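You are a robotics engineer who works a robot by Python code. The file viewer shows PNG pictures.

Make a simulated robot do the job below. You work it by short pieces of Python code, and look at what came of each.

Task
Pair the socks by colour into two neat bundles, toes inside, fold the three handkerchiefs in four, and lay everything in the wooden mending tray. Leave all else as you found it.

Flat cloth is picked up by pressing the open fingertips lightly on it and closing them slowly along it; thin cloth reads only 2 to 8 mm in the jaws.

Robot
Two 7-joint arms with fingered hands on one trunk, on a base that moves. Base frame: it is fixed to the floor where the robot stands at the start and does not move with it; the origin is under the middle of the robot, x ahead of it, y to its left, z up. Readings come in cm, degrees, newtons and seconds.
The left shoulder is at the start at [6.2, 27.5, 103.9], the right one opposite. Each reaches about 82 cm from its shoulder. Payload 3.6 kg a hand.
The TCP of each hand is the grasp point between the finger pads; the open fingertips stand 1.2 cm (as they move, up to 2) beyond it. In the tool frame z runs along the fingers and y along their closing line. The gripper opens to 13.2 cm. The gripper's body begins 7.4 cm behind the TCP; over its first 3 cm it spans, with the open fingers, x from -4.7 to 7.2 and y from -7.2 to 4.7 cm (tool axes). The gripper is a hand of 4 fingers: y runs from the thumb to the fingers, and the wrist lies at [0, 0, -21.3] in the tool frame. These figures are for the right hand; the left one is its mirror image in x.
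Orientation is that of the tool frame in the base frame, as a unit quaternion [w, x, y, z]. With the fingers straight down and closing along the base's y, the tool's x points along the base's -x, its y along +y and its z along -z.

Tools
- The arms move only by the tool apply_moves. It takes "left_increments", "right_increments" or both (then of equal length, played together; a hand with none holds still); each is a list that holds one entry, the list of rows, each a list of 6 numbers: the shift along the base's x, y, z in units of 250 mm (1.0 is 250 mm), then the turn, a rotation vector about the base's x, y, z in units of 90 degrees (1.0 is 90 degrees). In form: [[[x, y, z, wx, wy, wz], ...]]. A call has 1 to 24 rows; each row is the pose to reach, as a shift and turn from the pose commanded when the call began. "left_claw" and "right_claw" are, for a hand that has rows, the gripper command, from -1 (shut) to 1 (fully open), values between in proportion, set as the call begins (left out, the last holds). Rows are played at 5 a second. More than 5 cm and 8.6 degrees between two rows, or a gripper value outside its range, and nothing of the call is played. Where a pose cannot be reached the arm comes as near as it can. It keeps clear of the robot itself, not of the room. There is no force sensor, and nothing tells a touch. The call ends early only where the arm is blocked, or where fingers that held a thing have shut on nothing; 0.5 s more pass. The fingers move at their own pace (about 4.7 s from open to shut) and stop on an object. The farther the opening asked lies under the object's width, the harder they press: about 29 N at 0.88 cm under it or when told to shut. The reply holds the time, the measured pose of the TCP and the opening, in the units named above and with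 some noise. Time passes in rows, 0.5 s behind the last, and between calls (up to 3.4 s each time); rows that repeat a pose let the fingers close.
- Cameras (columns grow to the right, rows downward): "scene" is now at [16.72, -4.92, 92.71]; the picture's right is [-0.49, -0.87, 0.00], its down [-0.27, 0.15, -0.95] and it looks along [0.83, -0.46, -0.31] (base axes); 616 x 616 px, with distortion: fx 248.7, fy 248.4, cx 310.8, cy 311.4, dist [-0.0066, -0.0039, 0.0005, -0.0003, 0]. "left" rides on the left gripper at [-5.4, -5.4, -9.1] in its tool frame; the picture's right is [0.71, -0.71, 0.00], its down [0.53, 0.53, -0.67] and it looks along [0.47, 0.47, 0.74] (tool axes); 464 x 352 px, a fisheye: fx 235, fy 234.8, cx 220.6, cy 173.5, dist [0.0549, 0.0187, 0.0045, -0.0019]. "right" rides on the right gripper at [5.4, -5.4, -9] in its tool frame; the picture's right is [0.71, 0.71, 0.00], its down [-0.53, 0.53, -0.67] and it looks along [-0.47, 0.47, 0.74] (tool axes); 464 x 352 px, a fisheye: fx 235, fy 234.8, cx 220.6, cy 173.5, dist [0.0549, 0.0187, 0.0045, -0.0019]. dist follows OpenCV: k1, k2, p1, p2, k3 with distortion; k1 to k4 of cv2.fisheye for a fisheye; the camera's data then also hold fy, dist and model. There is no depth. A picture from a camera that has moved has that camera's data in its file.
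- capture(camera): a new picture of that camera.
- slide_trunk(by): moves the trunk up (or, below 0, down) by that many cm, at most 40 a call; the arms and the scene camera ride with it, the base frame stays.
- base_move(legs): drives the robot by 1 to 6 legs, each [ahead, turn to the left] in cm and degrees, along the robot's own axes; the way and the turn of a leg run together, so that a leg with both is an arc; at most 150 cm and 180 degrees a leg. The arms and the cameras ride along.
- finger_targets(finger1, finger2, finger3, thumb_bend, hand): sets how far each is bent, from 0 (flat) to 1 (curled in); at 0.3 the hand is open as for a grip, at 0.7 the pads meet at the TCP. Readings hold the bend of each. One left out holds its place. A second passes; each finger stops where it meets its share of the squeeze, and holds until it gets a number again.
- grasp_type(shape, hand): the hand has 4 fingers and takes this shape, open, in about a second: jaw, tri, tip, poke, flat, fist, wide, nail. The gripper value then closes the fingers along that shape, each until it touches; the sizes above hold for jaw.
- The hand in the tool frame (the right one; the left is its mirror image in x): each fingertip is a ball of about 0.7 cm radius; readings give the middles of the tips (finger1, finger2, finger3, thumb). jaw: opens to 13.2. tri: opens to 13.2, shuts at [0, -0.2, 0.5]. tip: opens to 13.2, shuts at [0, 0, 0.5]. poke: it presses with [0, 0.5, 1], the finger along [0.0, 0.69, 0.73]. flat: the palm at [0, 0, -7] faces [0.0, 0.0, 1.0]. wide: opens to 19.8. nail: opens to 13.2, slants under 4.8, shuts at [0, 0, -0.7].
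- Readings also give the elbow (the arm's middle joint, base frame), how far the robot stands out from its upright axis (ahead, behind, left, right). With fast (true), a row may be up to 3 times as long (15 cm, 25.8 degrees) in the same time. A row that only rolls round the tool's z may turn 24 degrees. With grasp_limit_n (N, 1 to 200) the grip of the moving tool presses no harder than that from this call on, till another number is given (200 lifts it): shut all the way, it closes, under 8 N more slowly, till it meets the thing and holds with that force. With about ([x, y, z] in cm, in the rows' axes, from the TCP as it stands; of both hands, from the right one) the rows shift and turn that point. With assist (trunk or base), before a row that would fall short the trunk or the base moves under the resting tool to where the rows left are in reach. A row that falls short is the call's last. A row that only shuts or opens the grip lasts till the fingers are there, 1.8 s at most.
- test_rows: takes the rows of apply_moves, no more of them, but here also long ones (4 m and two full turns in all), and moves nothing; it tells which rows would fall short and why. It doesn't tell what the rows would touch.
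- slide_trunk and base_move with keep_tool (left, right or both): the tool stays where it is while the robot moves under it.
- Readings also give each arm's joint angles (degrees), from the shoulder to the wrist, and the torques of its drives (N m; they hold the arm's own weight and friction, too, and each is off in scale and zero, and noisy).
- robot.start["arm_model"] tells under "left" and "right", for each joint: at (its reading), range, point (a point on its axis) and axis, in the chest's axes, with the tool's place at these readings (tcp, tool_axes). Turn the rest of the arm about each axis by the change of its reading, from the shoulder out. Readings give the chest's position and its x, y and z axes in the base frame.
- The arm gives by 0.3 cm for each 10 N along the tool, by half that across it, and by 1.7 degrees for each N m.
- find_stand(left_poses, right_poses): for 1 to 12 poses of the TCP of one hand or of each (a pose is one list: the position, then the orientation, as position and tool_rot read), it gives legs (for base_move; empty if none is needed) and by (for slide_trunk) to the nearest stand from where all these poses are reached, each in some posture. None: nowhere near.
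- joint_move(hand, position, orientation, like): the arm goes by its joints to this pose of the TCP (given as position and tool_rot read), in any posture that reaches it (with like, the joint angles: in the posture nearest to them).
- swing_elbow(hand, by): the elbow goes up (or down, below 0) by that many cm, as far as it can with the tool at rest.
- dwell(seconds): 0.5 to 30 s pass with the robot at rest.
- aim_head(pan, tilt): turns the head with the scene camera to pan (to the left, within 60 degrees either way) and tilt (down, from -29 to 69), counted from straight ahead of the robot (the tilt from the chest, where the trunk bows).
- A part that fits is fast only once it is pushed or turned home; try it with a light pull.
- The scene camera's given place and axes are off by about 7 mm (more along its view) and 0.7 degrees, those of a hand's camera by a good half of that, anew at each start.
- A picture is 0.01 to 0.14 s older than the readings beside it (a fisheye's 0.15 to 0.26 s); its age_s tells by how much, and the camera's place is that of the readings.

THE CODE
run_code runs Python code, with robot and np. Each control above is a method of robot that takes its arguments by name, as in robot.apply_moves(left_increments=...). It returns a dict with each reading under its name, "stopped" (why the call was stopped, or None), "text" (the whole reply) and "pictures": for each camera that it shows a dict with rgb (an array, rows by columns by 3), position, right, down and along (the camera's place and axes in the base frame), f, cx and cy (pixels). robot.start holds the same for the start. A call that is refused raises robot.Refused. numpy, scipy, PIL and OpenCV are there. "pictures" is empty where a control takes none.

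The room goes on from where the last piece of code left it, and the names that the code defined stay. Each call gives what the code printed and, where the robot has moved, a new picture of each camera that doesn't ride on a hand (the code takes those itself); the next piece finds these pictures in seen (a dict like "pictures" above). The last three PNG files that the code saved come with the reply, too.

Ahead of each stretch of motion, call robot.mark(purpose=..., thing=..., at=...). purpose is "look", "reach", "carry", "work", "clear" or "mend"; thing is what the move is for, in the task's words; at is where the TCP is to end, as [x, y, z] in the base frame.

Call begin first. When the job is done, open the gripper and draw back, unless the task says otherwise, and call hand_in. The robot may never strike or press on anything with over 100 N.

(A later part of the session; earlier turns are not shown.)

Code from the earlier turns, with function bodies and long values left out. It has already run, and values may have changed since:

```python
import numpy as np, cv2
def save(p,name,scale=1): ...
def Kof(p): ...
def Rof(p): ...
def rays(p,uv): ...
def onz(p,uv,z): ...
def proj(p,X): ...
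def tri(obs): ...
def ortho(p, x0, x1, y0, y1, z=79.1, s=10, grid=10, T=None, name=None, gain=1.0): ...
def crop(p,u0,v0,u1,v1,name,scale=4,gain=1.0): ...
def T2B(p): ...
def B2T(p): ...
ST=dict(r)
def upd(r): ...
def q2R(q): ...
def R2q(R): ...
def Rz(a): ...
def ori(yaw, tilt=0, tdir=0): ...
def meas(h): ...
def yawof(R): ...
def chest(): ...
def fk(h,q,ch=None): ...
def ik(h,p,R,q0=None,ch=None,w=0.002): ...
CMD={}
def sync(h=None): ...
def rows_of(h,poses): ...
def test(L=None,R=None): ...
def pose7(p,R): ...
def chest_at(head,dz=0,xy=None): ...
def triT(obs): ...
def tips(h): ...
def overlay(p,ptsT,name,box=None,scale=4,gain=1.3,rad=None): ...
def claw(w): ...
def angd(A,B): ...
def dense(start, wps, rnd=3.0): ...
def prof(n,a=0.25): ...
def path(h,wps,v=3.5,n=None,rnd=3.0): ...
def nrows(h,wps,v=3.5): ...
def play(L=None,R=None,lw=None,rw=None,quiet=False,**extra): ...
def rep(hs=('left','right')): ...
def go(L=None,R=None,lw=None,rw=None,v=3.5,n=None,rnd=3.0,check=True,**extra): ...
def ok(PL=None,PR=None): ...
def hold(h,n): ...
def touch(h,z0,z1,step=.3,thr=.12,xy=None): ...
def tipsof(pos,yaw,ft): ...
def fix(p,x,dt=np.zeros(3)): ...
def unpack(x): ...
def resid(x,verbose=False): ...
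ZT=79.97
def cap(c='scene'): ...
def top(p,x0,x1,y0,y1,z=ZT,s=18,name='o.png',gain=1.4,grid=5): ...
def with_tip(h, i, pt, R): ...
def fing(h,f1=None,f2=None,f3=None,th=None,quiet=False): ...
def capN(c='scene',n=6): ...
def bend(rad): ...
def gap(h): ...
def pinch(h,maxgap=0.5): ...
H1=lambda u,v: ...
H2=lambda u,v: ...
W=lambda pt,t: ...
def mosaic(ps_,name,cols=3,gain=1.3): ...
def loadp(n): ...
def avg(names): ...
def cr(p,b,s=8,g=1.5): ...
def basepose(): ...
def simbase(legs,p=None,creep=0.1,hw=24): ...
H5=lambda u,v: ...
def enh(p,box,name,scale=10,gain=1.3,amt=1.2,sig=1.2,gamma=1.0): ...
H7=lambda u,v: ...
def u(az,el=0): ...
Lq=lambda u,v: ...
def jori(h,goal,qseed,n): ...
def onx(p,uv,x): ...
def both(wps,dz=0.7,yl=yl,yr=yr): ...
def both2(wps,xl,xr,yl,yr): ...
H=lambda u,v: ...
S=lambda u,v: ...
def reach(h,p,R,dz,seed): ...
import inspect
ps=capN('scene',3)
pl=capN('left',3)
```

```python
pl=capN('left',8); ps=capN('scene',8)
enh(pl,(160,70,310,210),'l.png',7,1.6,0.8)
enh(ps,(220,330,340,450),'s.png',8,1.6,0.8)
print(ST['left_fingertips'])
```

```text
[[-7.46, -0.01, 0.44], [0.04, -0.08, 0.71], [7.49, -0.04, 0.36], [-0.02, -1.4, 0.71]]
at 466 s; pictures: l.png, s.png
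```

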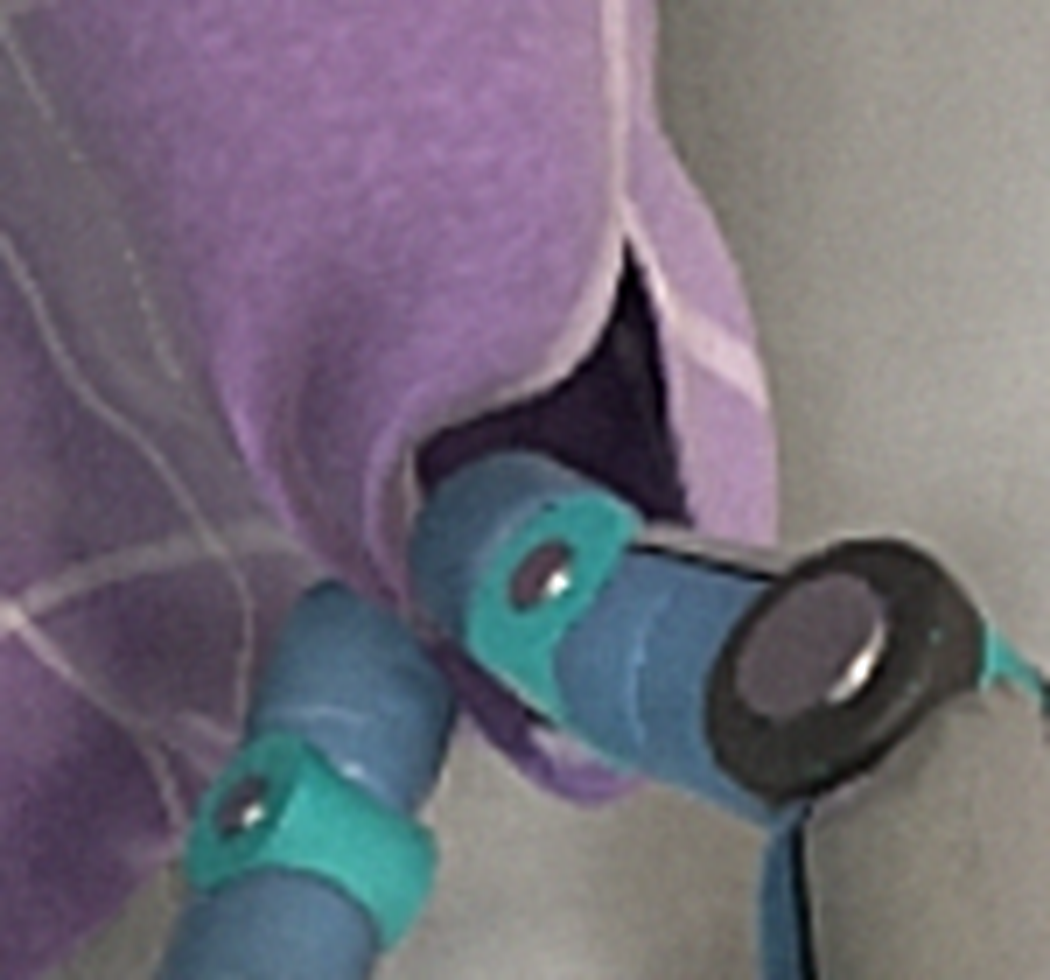

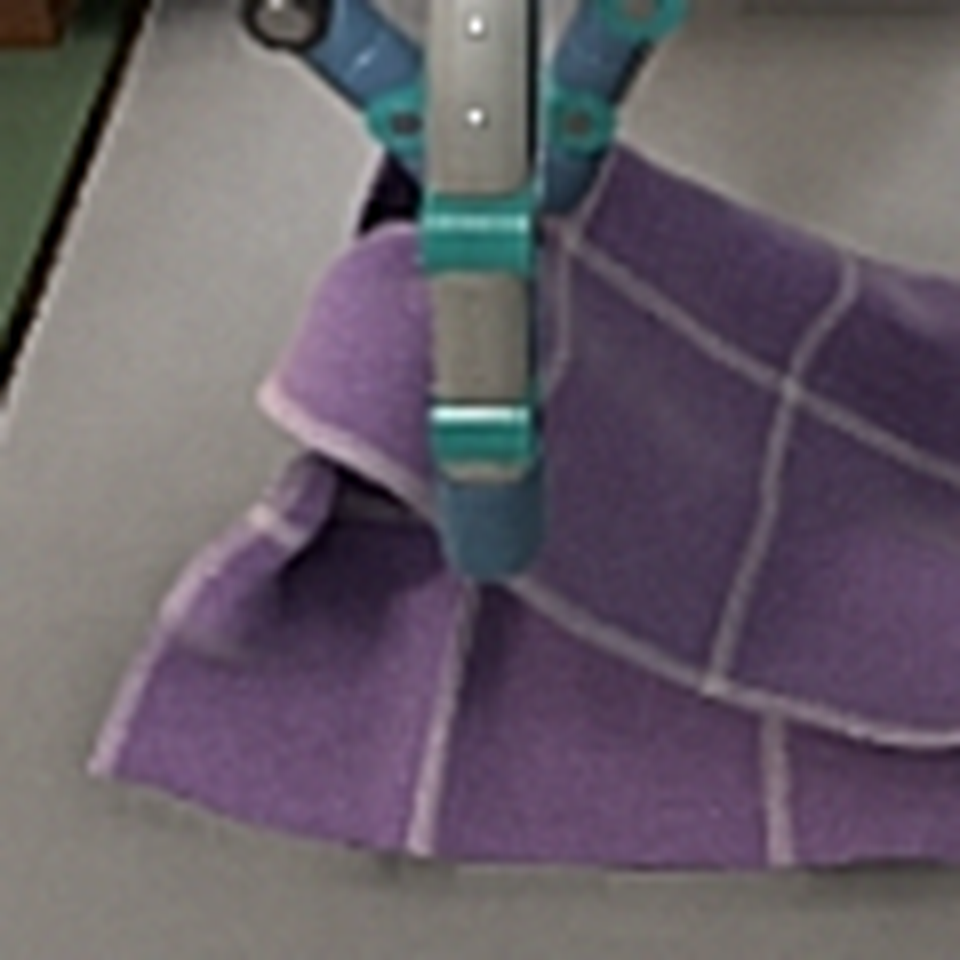

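```python
for n,uv in dict(nl=(231.9,426.3),g1=(272.8,436.5),g2=(317.5,438),g3=(361.5,435),nr=(405,433.5),fr=(386.5,366.5)).items():
    print(n,np.round(B2T(onz(ps,uv,ZT+0.15)),1))
top(ps,8,34,-36,0,s=26,name='o.png',gain=1.6,grid=2)
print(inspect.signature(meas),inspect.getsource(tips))
```

```text
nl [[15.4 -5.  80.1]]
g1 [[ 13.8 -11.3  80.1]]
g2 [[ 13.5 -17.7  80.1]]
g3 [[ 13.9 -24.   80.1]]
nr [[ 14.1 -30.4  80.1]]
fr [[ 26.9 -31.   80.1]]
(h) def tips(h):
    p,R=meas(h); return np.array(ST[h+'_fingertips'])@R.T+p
at 466 s; pictures: o.png
```

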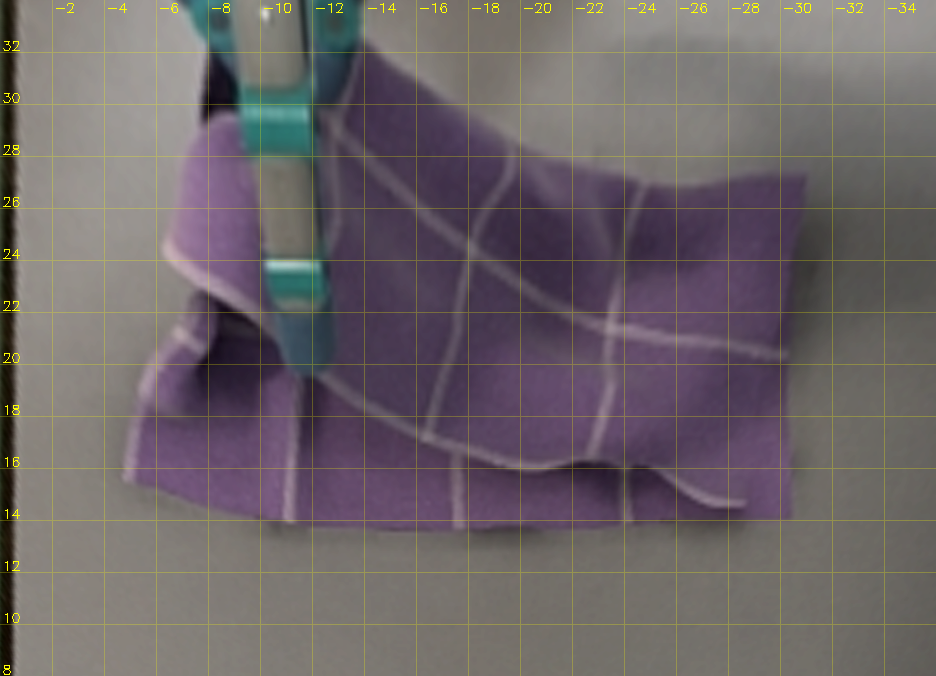

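```python
robot.mark(purpose='mend',thing='lilac handkerchief',at=list(T2B([19.8,-12,81.6])))
go(L=[([19.8,-12.0,82.2],ori(178,0,0))],v=2.0)
ps=capN('scene',4); pl=capN('left',4)
enh(ps,(210,340,420,460),'s.png',5,1.5,0.8)
enh(pl,(80,0,340,260),'l.png',4,1.5,0.8)
```

```text
t=467.7 left p=[ 19.85 -12.02  82.17] err=[ 0.05 -0.02 -0.03] aerr=0.3 yaw=178 w=0.0 bend=[0.27, 0.71, 0.27, 0.67] tips=[0.04, -0.08, 0.71],[-0.02, -1.4, 0.71]
     q=[86.8, 13.2, -119.3, 73.9, -79.8, 44.1, 162.3] tq=[13.12, 3.64, 3.52, -0.25, -0.15, -0.27, 0.03]
at 468 s; pictures: scene, s.png, l.png
```

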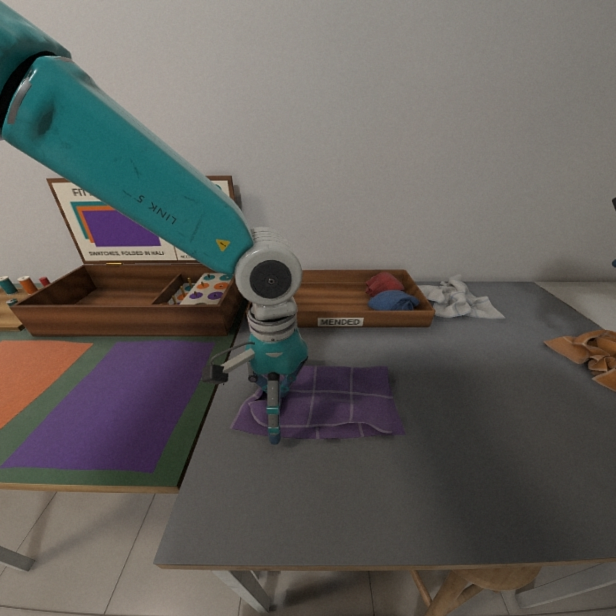

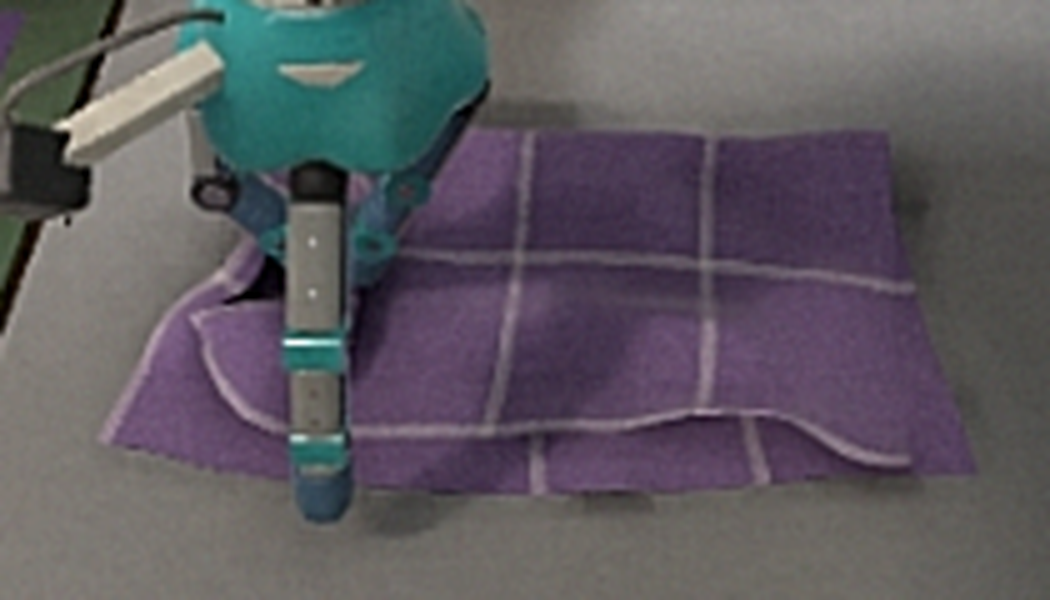

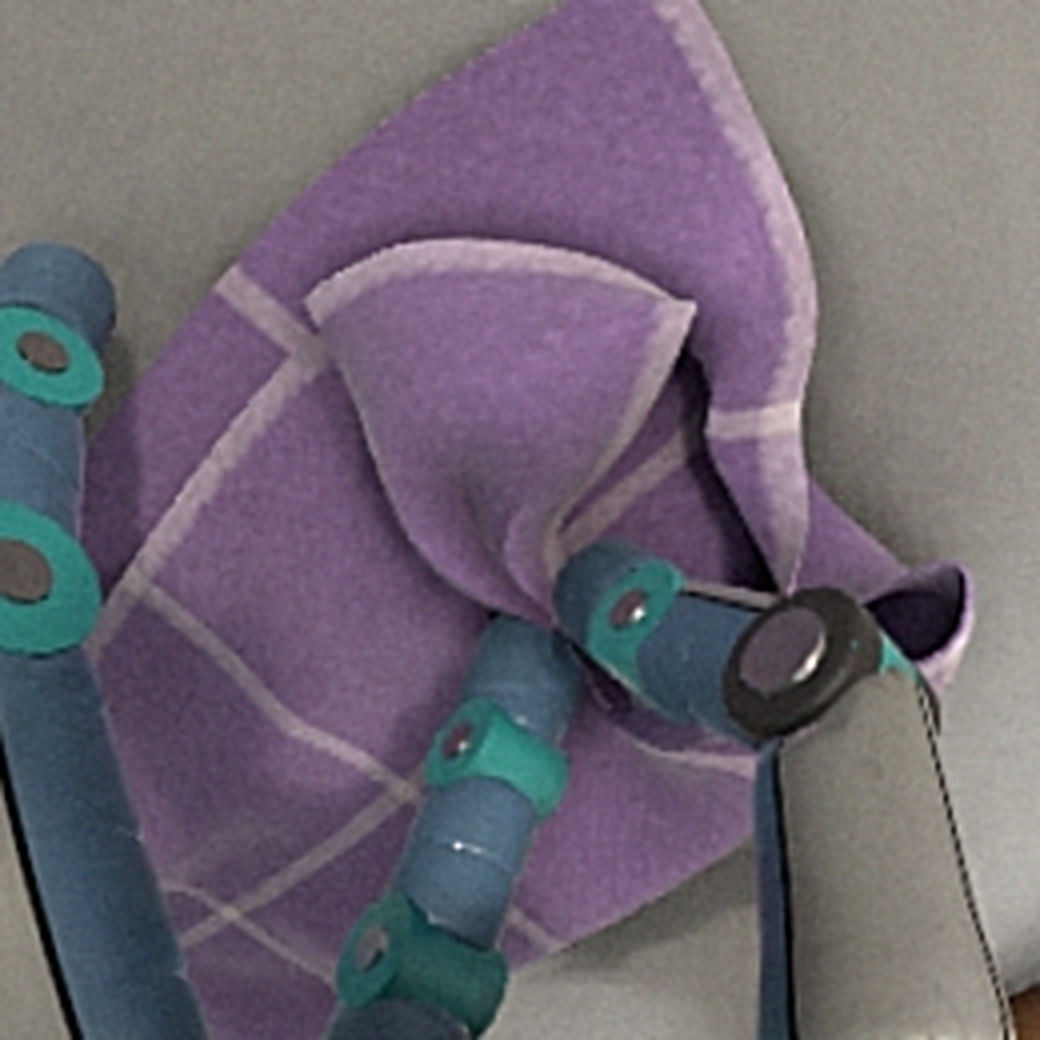

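```python
pr=capN('right',8); pl=capN('left',8); ps=capN('scene',8)
print('mid hem',triT([(pl,(280,103.8)),(ps,(254.4,394.4))]))
print('top corner',triT([(pl,(80+693/4,302/4)),(ps,(210+192/5,340+318/5))]))
print('bot corner',np.round(B2T(onz(ps,(210+102/5,340+440/5),ZT+.15)),1))
print(np.round(tips('left'),1), np.round(B2T(pl['position']),1))
enh(ps,(225,365,295,435),'s.png',14,1.7,0.8)
enh(pl,(200,50,350,200),'l.png',7,1.6,0.8)
enh(pr,(0,0,464,352),'r.png',2,1.3,0.8)
```

```text
mid hem (array([20.4 , -7.39, 80.51]), array([0.25, 0.25]))
top corner (array([17.69, -7.15, 82.06]), array([0.21, 0.21]))
bot corner [[15.1 -4.9 80.1]]
[[ 12.4 -11.8  81.7]
 [ 19.9 -11.9  81.5]
 [ 27.3 -12.2  81.8]
 [ 19.9 -10.6  81.5]] [14.3 -5.6 91.6]
at 468 s; pictures: s.png, l.png, r.png
```

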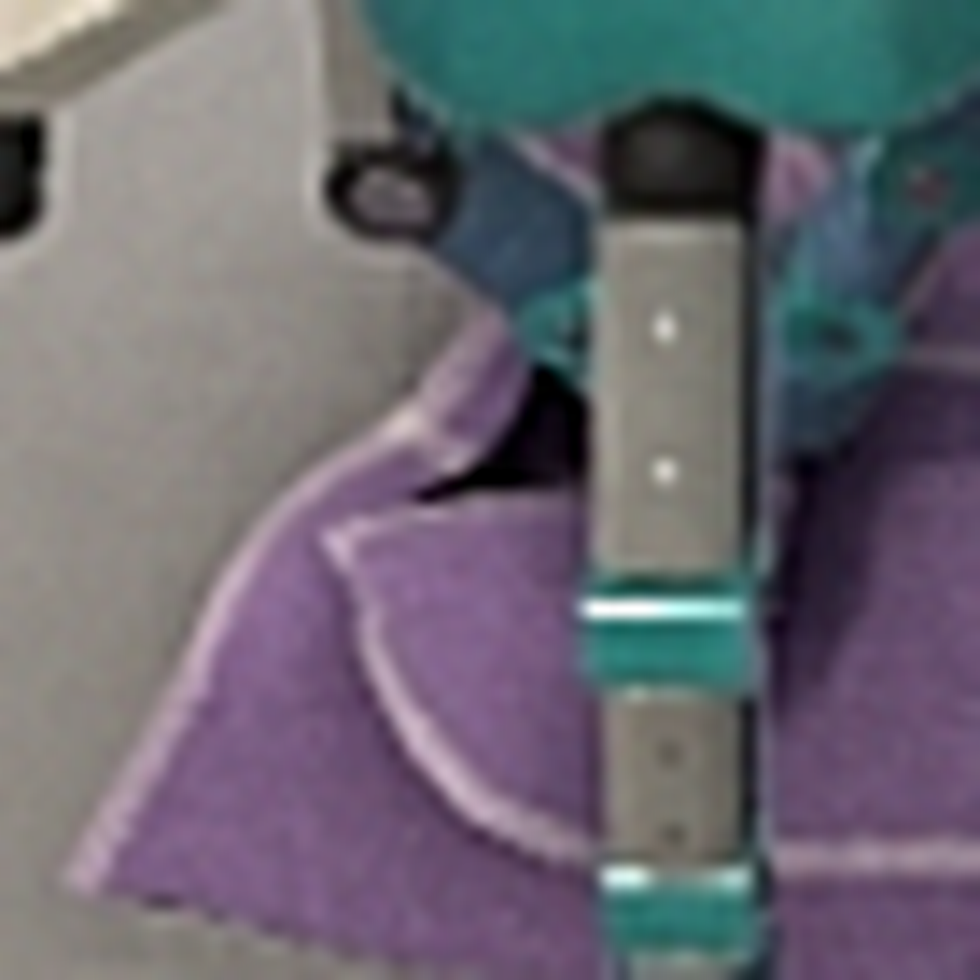

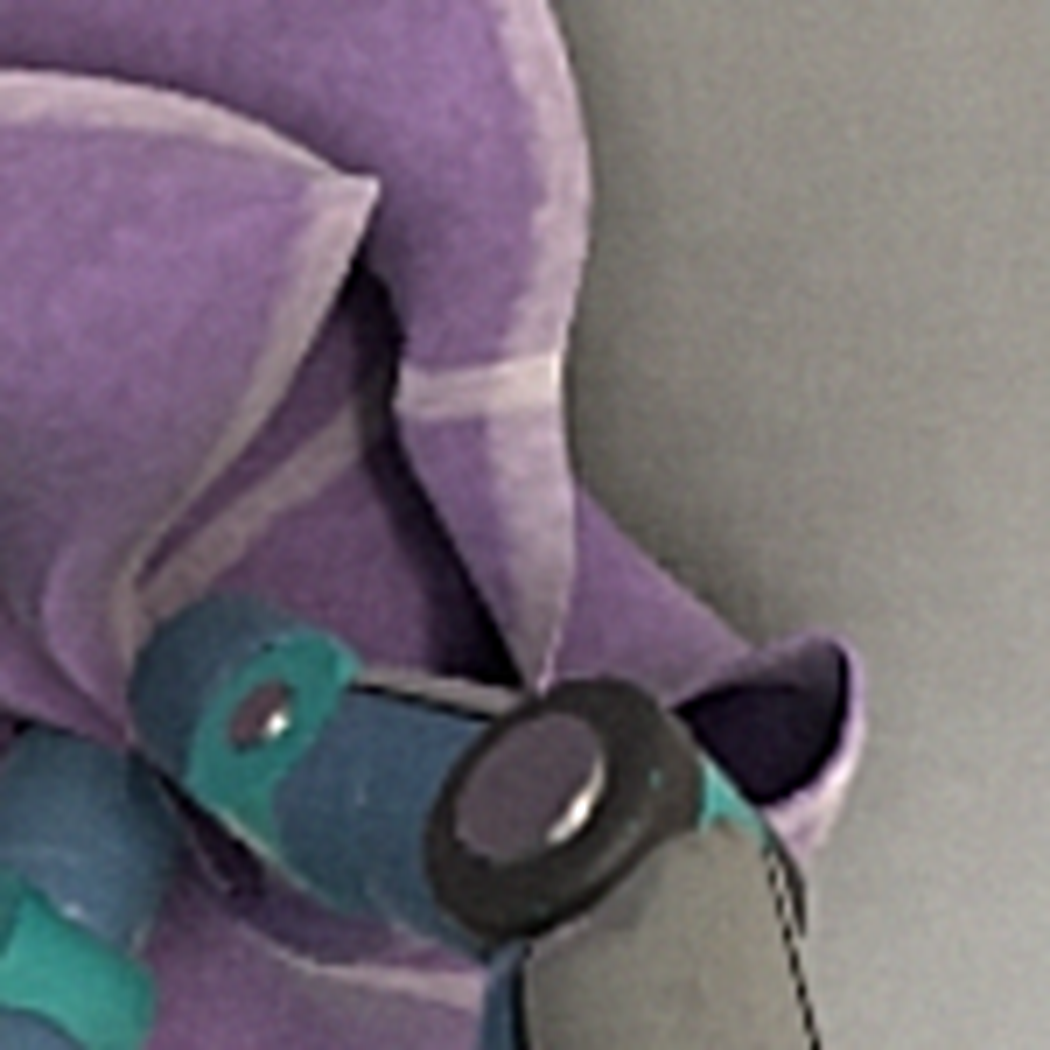

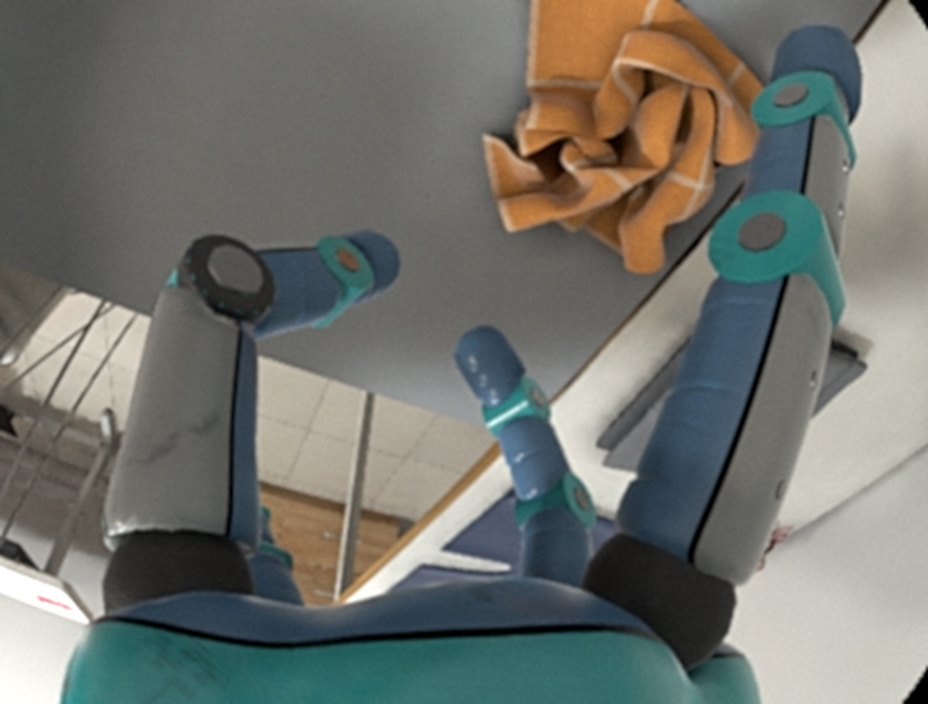

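```python
robot.mark(purpose='mend',thing='lilac handkerchief',at=list(T2B([19.6,-12.3,81.2])))
go(L=[([19.6,-12.3,81.25],ori(178,4,88))],v=0.8)
fing('left',th=bend(6.5))
print(ST['text'][:200])
print(np.round(tips('left'),2))
ps=capN('scene',4); pl=capN('left',4)
enh(ps,(210,340,420,460),'s.png',5,1.5,0.8)
enh(pl,(100,0,400,260),'l.png',4,1.5,0.8)
```

```text
t=468.8 left p=[ 19.76 -12.32  81.37] err=[ 0.16 -0.02  0.12] aerr=0.2 yaw=178 w=0.0 bend=[0.27, 0.71, 0.27, 0.67] tips=[0.04, -0.08, 0.71],[-0.02, -1.4, 0.71]
     q=[86.2, 9.1, -120.0, 69.1, -78.7, 48.4, 161.9] tq=[12.03, 3.19, 2.71, -0.06, 0.01, -0.22, 0.03]
left [0.27, 0.79, 0.27, 0.57] [[-7.46, -0.01, 0.44], [0.01, -1.61, -0.14], [7.49, -0.04, 0.36], [0.01, -4.28, 1.09]]
t: 470.2
left_position: [61.2, -9.5, 81.25]
left_tool_rot: [-0.036, 0.989, -0.145, 0.003]
left_width: 7.24
left_shape: fingers
left_bend: [0.27, 0.79, 0.27, 0.57]
left_fingertips: [[-7.46, -0.01, 0.44
[[ 12.29 -12.01  80.85]
 [ 19.81 -10.73  81.51]
 [ 27.23 -12.53  80.86]
 [ 19.91  -7.98  80.47]]
at 471 s; pictures: scene, s.png, l.png
```

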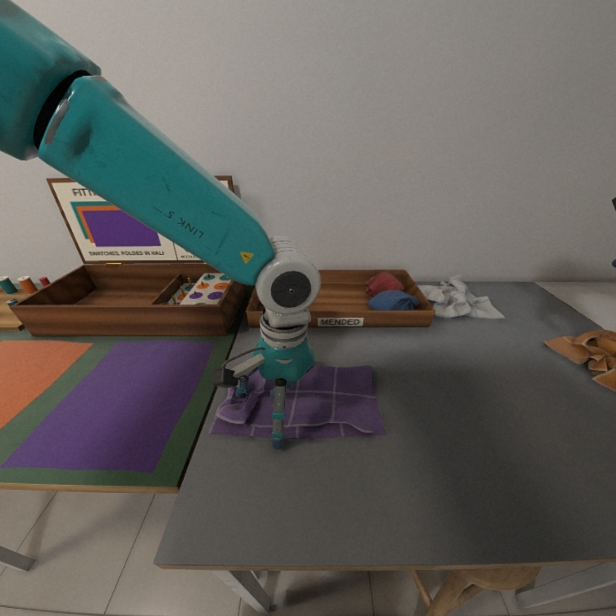

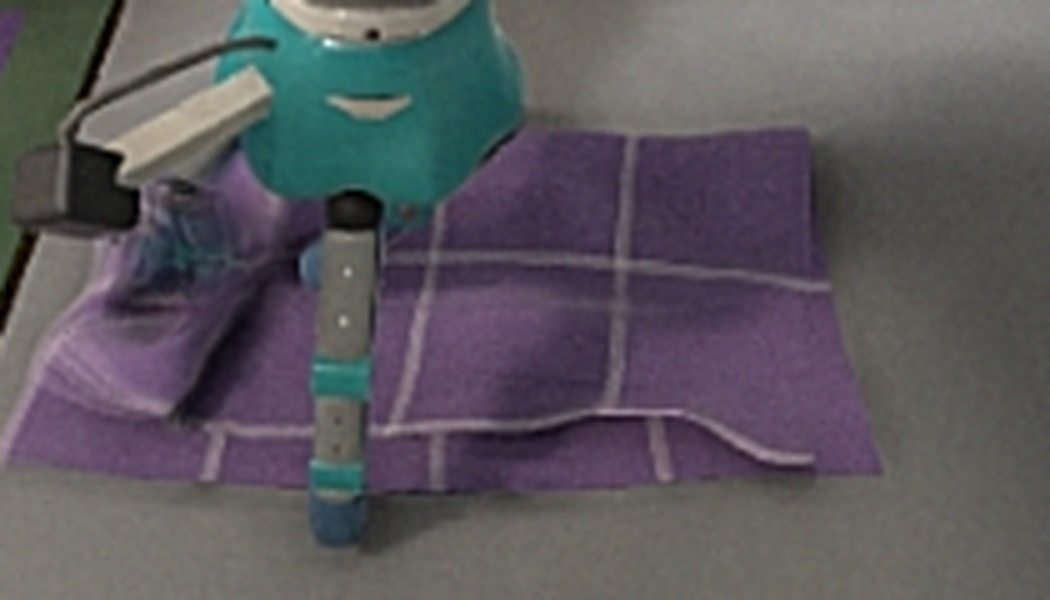

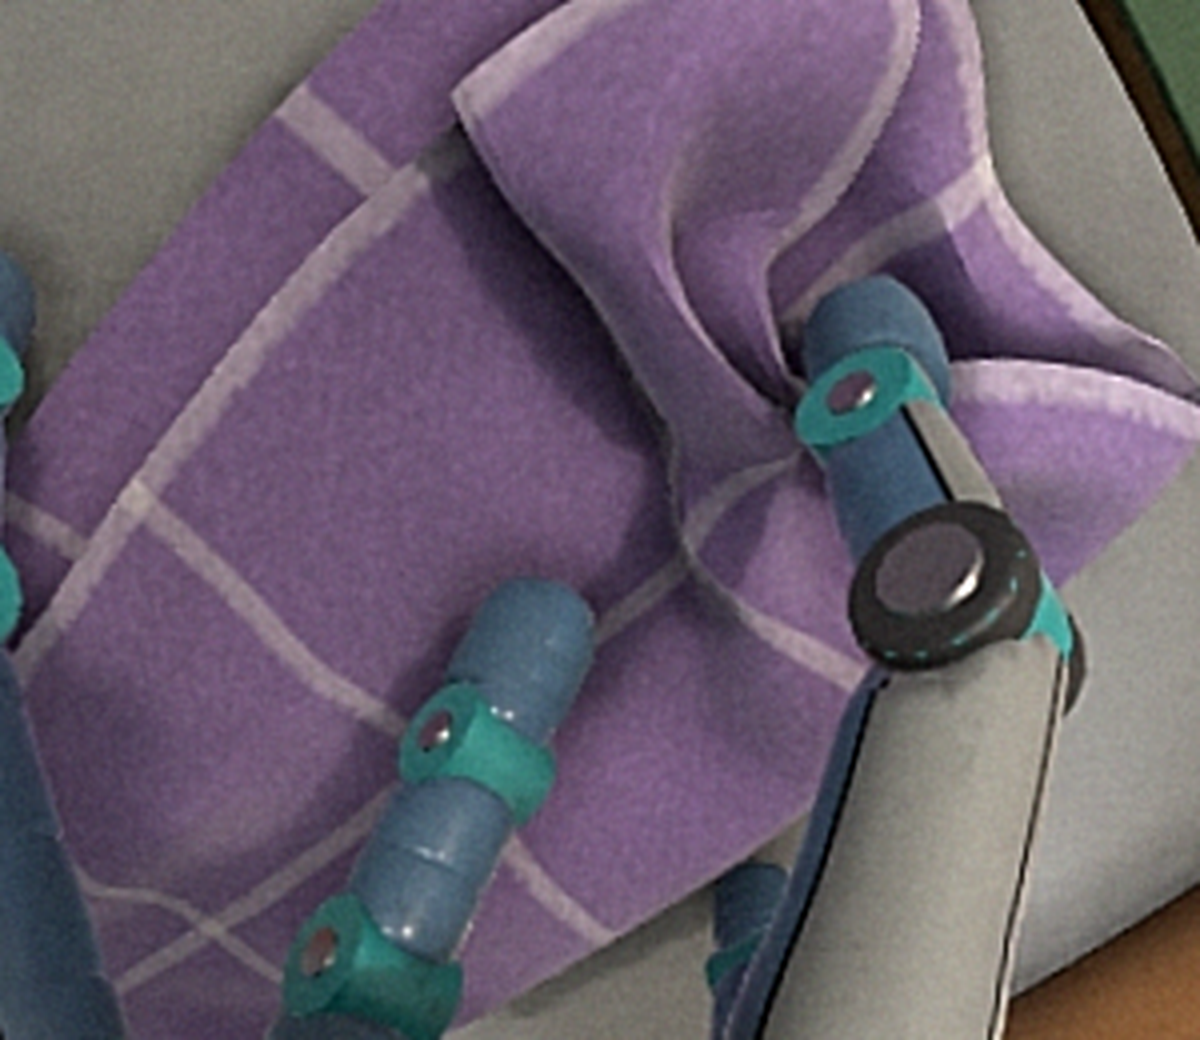

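```python
r=upd(robot.dwell(seconds=0.5)); print(ST['left_bend'],ST['left_fingertips']); print(np.round(tips('left'),2))
ps=capN('scene',4); pl=capN('left',4)
enh(ps,(190,340,400,460),'s.png',5,1.5,0.8)
enh(pl,(100,0,464,300),'l.png',3,1.5,0.8)
top(ps,8,34,-34,2,s=26,name='o.png',gain=1.6,grid=2)
```

```text
[0.27, 0.79, 0.27, 0.34] [[-7.46, -0.01, 0.44], [0.01, -1.61, -0.14], [7.49, -0.04, 0.36], [-0.03, -7.06, 0.43]]
[[ 12.28 -12.01  80.81]
 [ 19.8  -10.73  81.47]
 [ 27.22 -12.53  80.83]
 [ 19.96  -5.25  81.29]]
at 472 s; pictures: scene, s.png, l.png, o.png
```

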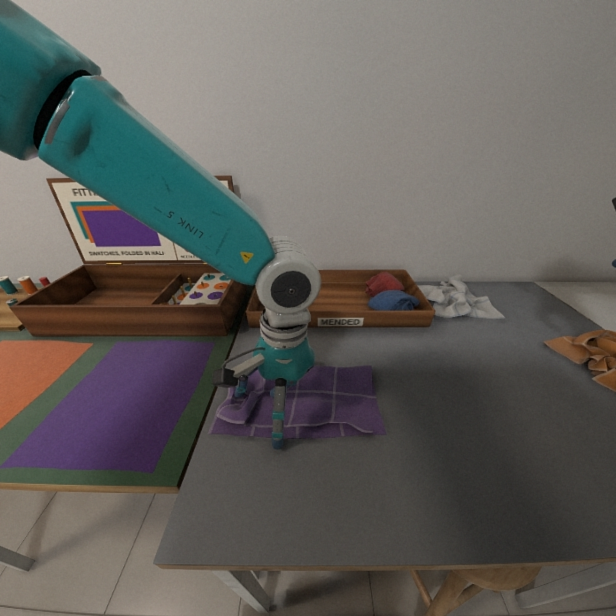

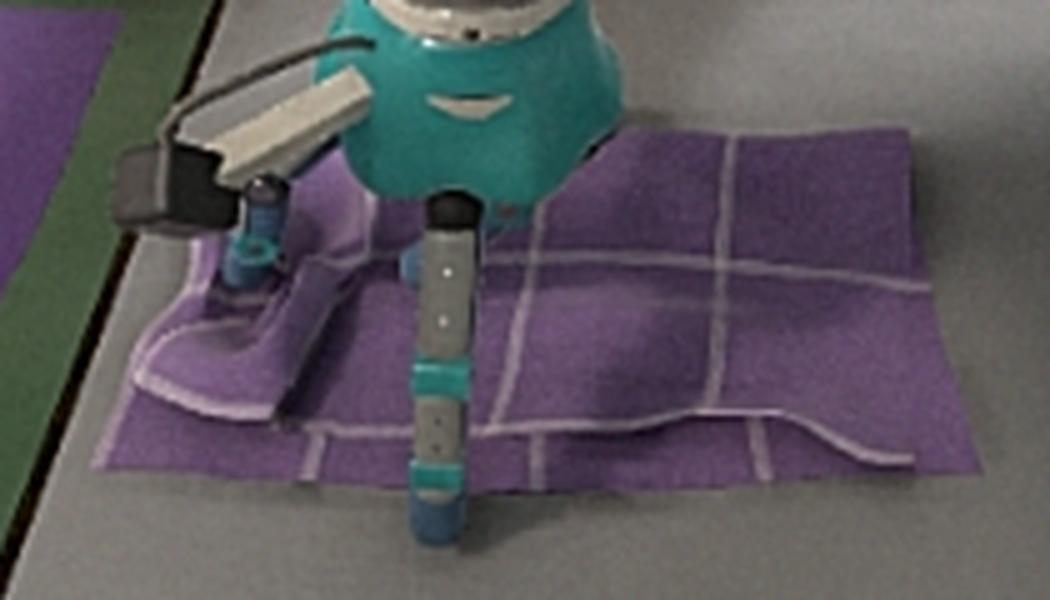

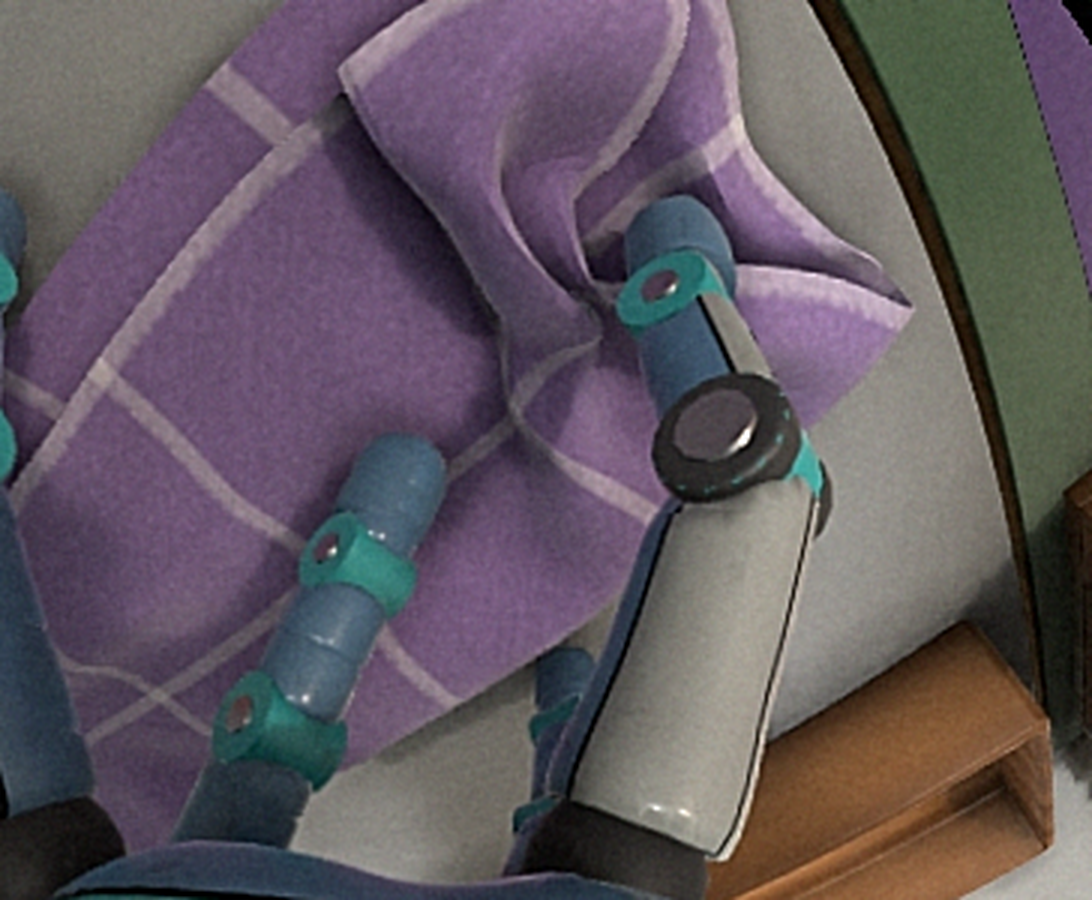

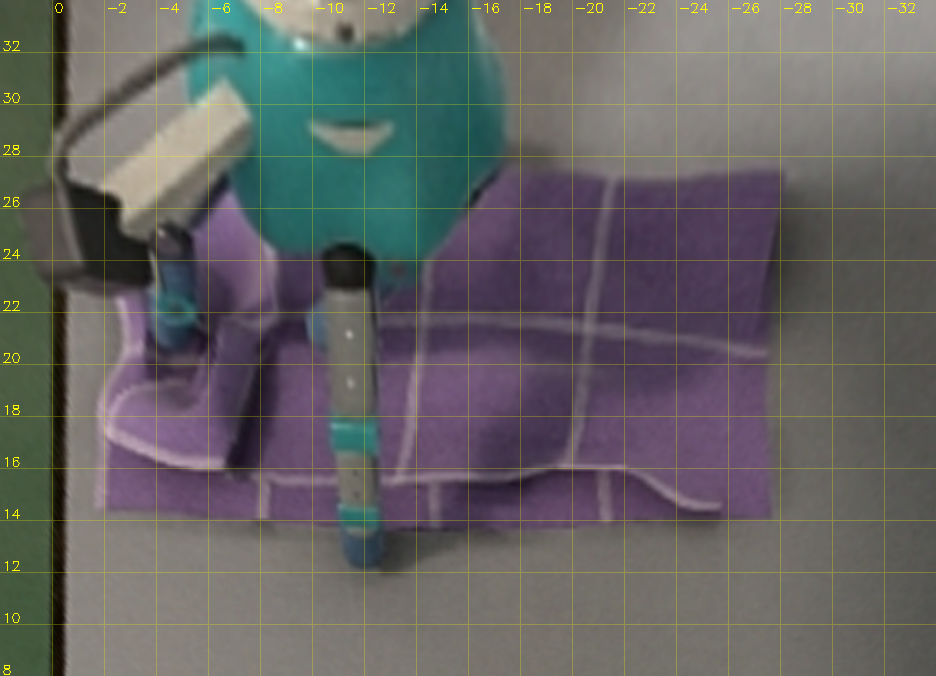

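```python
ps=capN('scene',8); pl=capN('left',8)
enh(ps,(205,365,275,440),'s.png',14,1.7,0.8)
enh(pl,(270,0,420,130),'l.png',7,1.5,0.8)
print('mid hem',triT([(pl,(345.7,46.7)),(ps,(228,397.4))]))
print('side table corner',np.round(B2T(onz(ps,(180,487),ZT)),1), 'table corner',np.round(B2T(onz(ps,(156,562),ZT)),1))
enh(ps,(100,300,280,600),'s2.png',4,1.4,0.8)
```

```text
mid hem (array([18.64, -3.95, 82.55]), array([0.08, 0.08]))
side table corner [[ 7.5 -0.5 80. ]] table corner [[ 0.7 -0.8 80. ]]
at 472 s; pictures: s.png, l.png, s2.png
```

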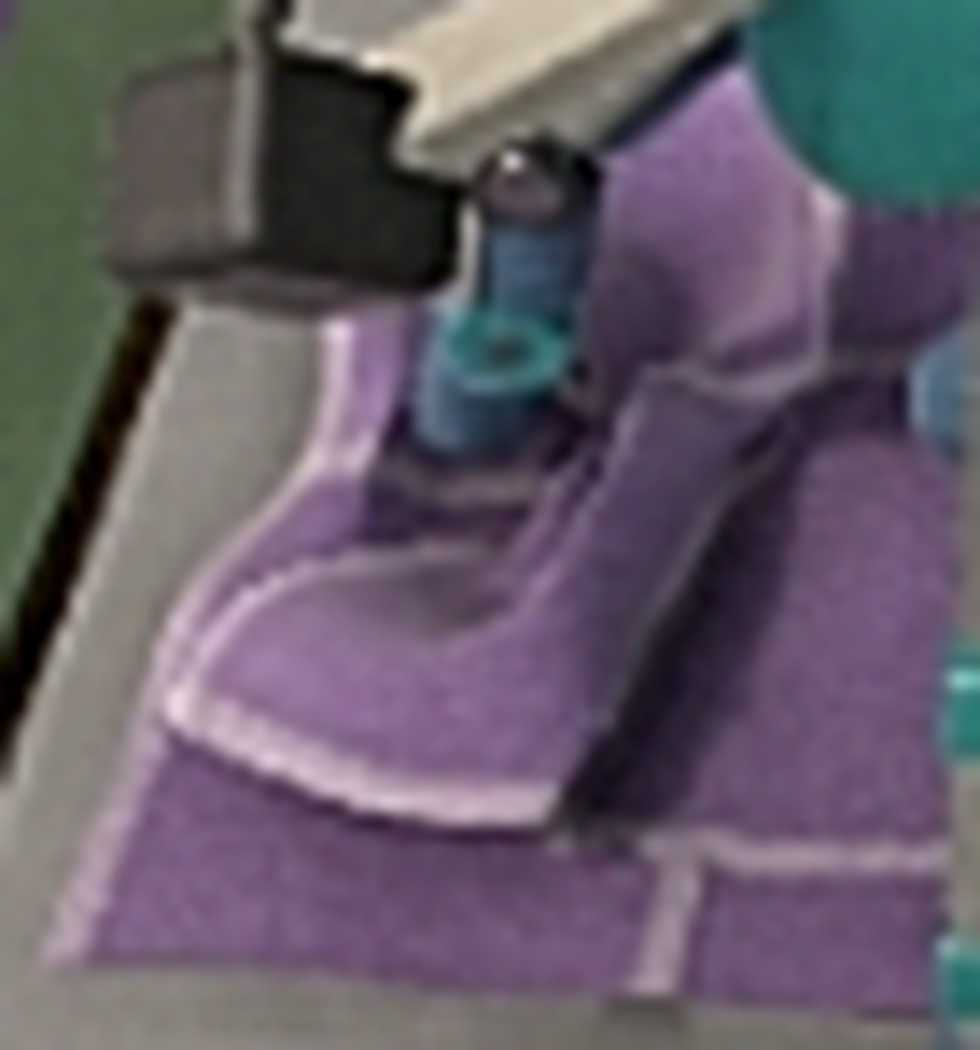

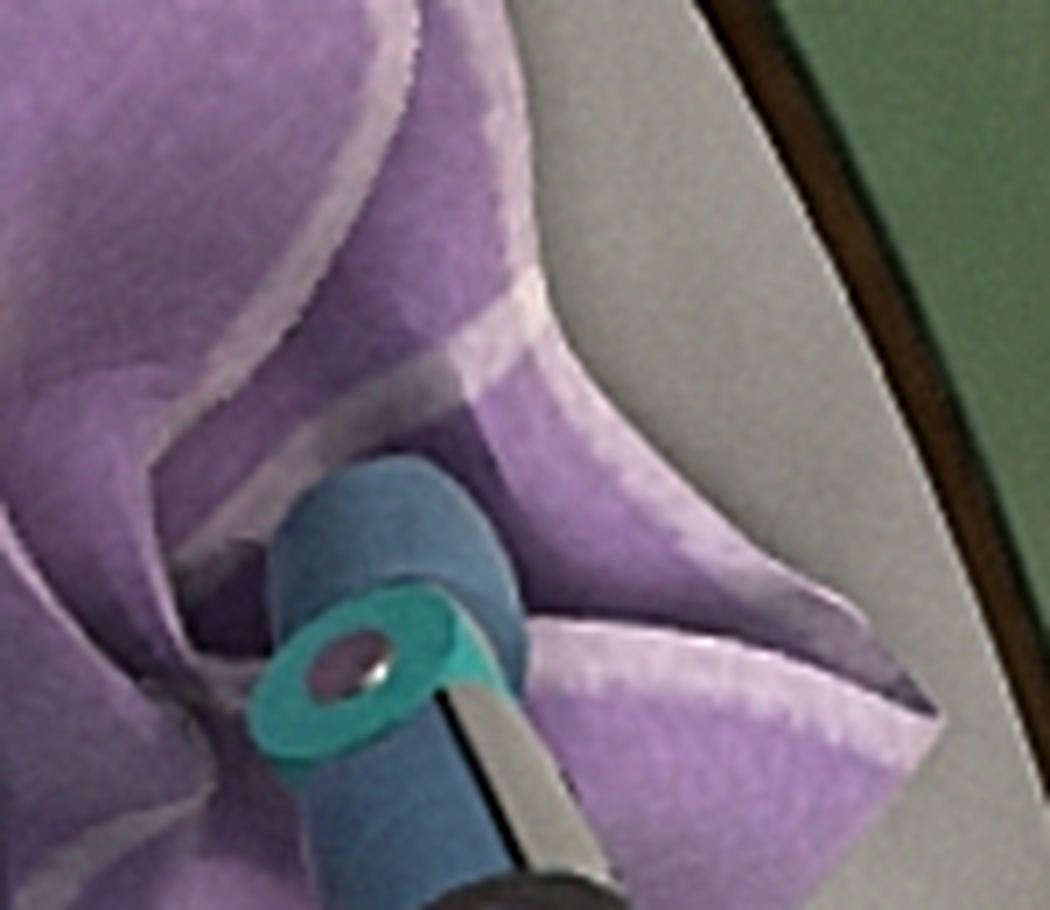

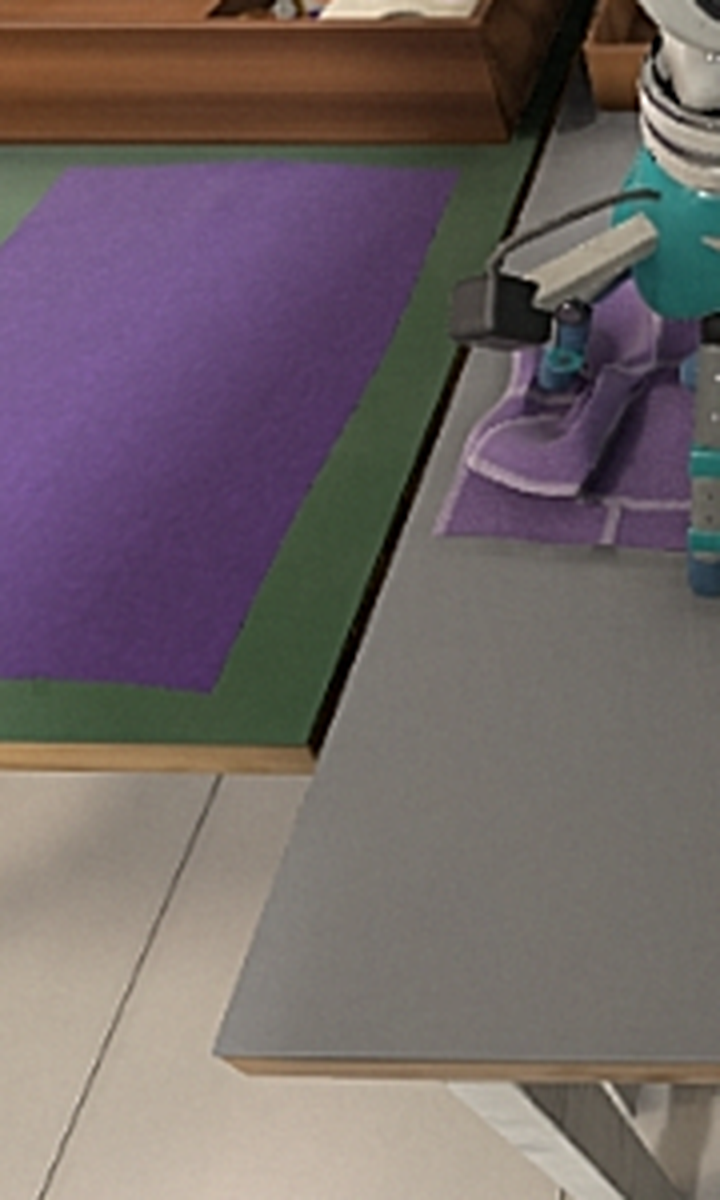

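```python
robot.mark(purpose='mend',thing='lilac handkerchief',at=list(T2B([16,-21,85])))
RL=ori(178,20,268); RR=ori(178,15,88)
pL,_=with_tip('left',3,[17.3,-4.4,84.2],RL)
pR=np.array([15.9,-24.3,83.5])-RR@np.array([0,4.3,1.0])
print(pL,pR, ST['stands out'])
L=[([19.6,-12.0,84.5],ori(178,0,0)),(pL,RL)]
R=[([18,-32,90],ori(175,10,88)),(pR,RR)]
n=nrows('right',R,4.0)
PL=path('left',L,n=8); PR=path('right',R,n=n)
if ok(PL,PR): play(PL,PR,rw=7.2)
print(np.round(tips('left'),2)); print(np.round(tips('right'),2))
ps=capN('scene',4); pl=capN('left',4); pr=capN('right',4)
enh(ps,(190,340,400,460),'s.png',5,1.5,0.8)
enh(pl,(0,0,464,352),'l.png',2,1.4,0.8)
enh(pr,(0,0,464,352),'r.png',2,1.4,0.8)
```

```text
[ 17.1  -10.88  87.02] [ 16.04 -20.41  85.58] [56.0, 25.0, 35.0, 60.0]
t=475.5 left p=[ 17.23 -10.9   86.97] err=[ 0.13 -0.01 -0.05] aerr=0.4 yaw=178 w=8.84 bend=[0.27, 0.79, 0.27, 0.34] tips=[0.01, -1.61, -0.14],[-0.03, -7.06, 0.43]
     q=[87.5, 31.7, -116.3, 95.6, -85.1, 26.8, 162.6] tq=[12.65, 4.08, 4.97, 0.9, 0.04, -0.35, -0.05]
t=475.5 right p=[ 16.14 -20.42  85.54] err=[ 0.1  -0.01 -0.04] aerr=0.2 yaw=178 w=7.16 bend=[0.05, 0.48, 0.04, 0.48] tips=[-0.01, 4.35, 0.51],[-0.03, -4.35, 0.48]
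     q=[86.3, 25.0, -113.8, 93.0, -94.0, 33.9, -1.7] tq=[11.29, 3.87, 4.15, 0.52, -0.01, -0.41, -0.05]
[[  9.77 -10.74  86.54]
 [ 17.31  -9.34  86.55]
 [ 24.71 -11.29  86.63]
 [ 17.47  -4.42  84.14]]
[[ 25.71 -20.91  86.4 ]
 [ 15.99 -24.49  83.93]
 [  6.47 -20.39  86.55]
 [ 16.25 -16.1   86.19]]
at 475 s; pictures: scene, s.png, l.png, r.png
```

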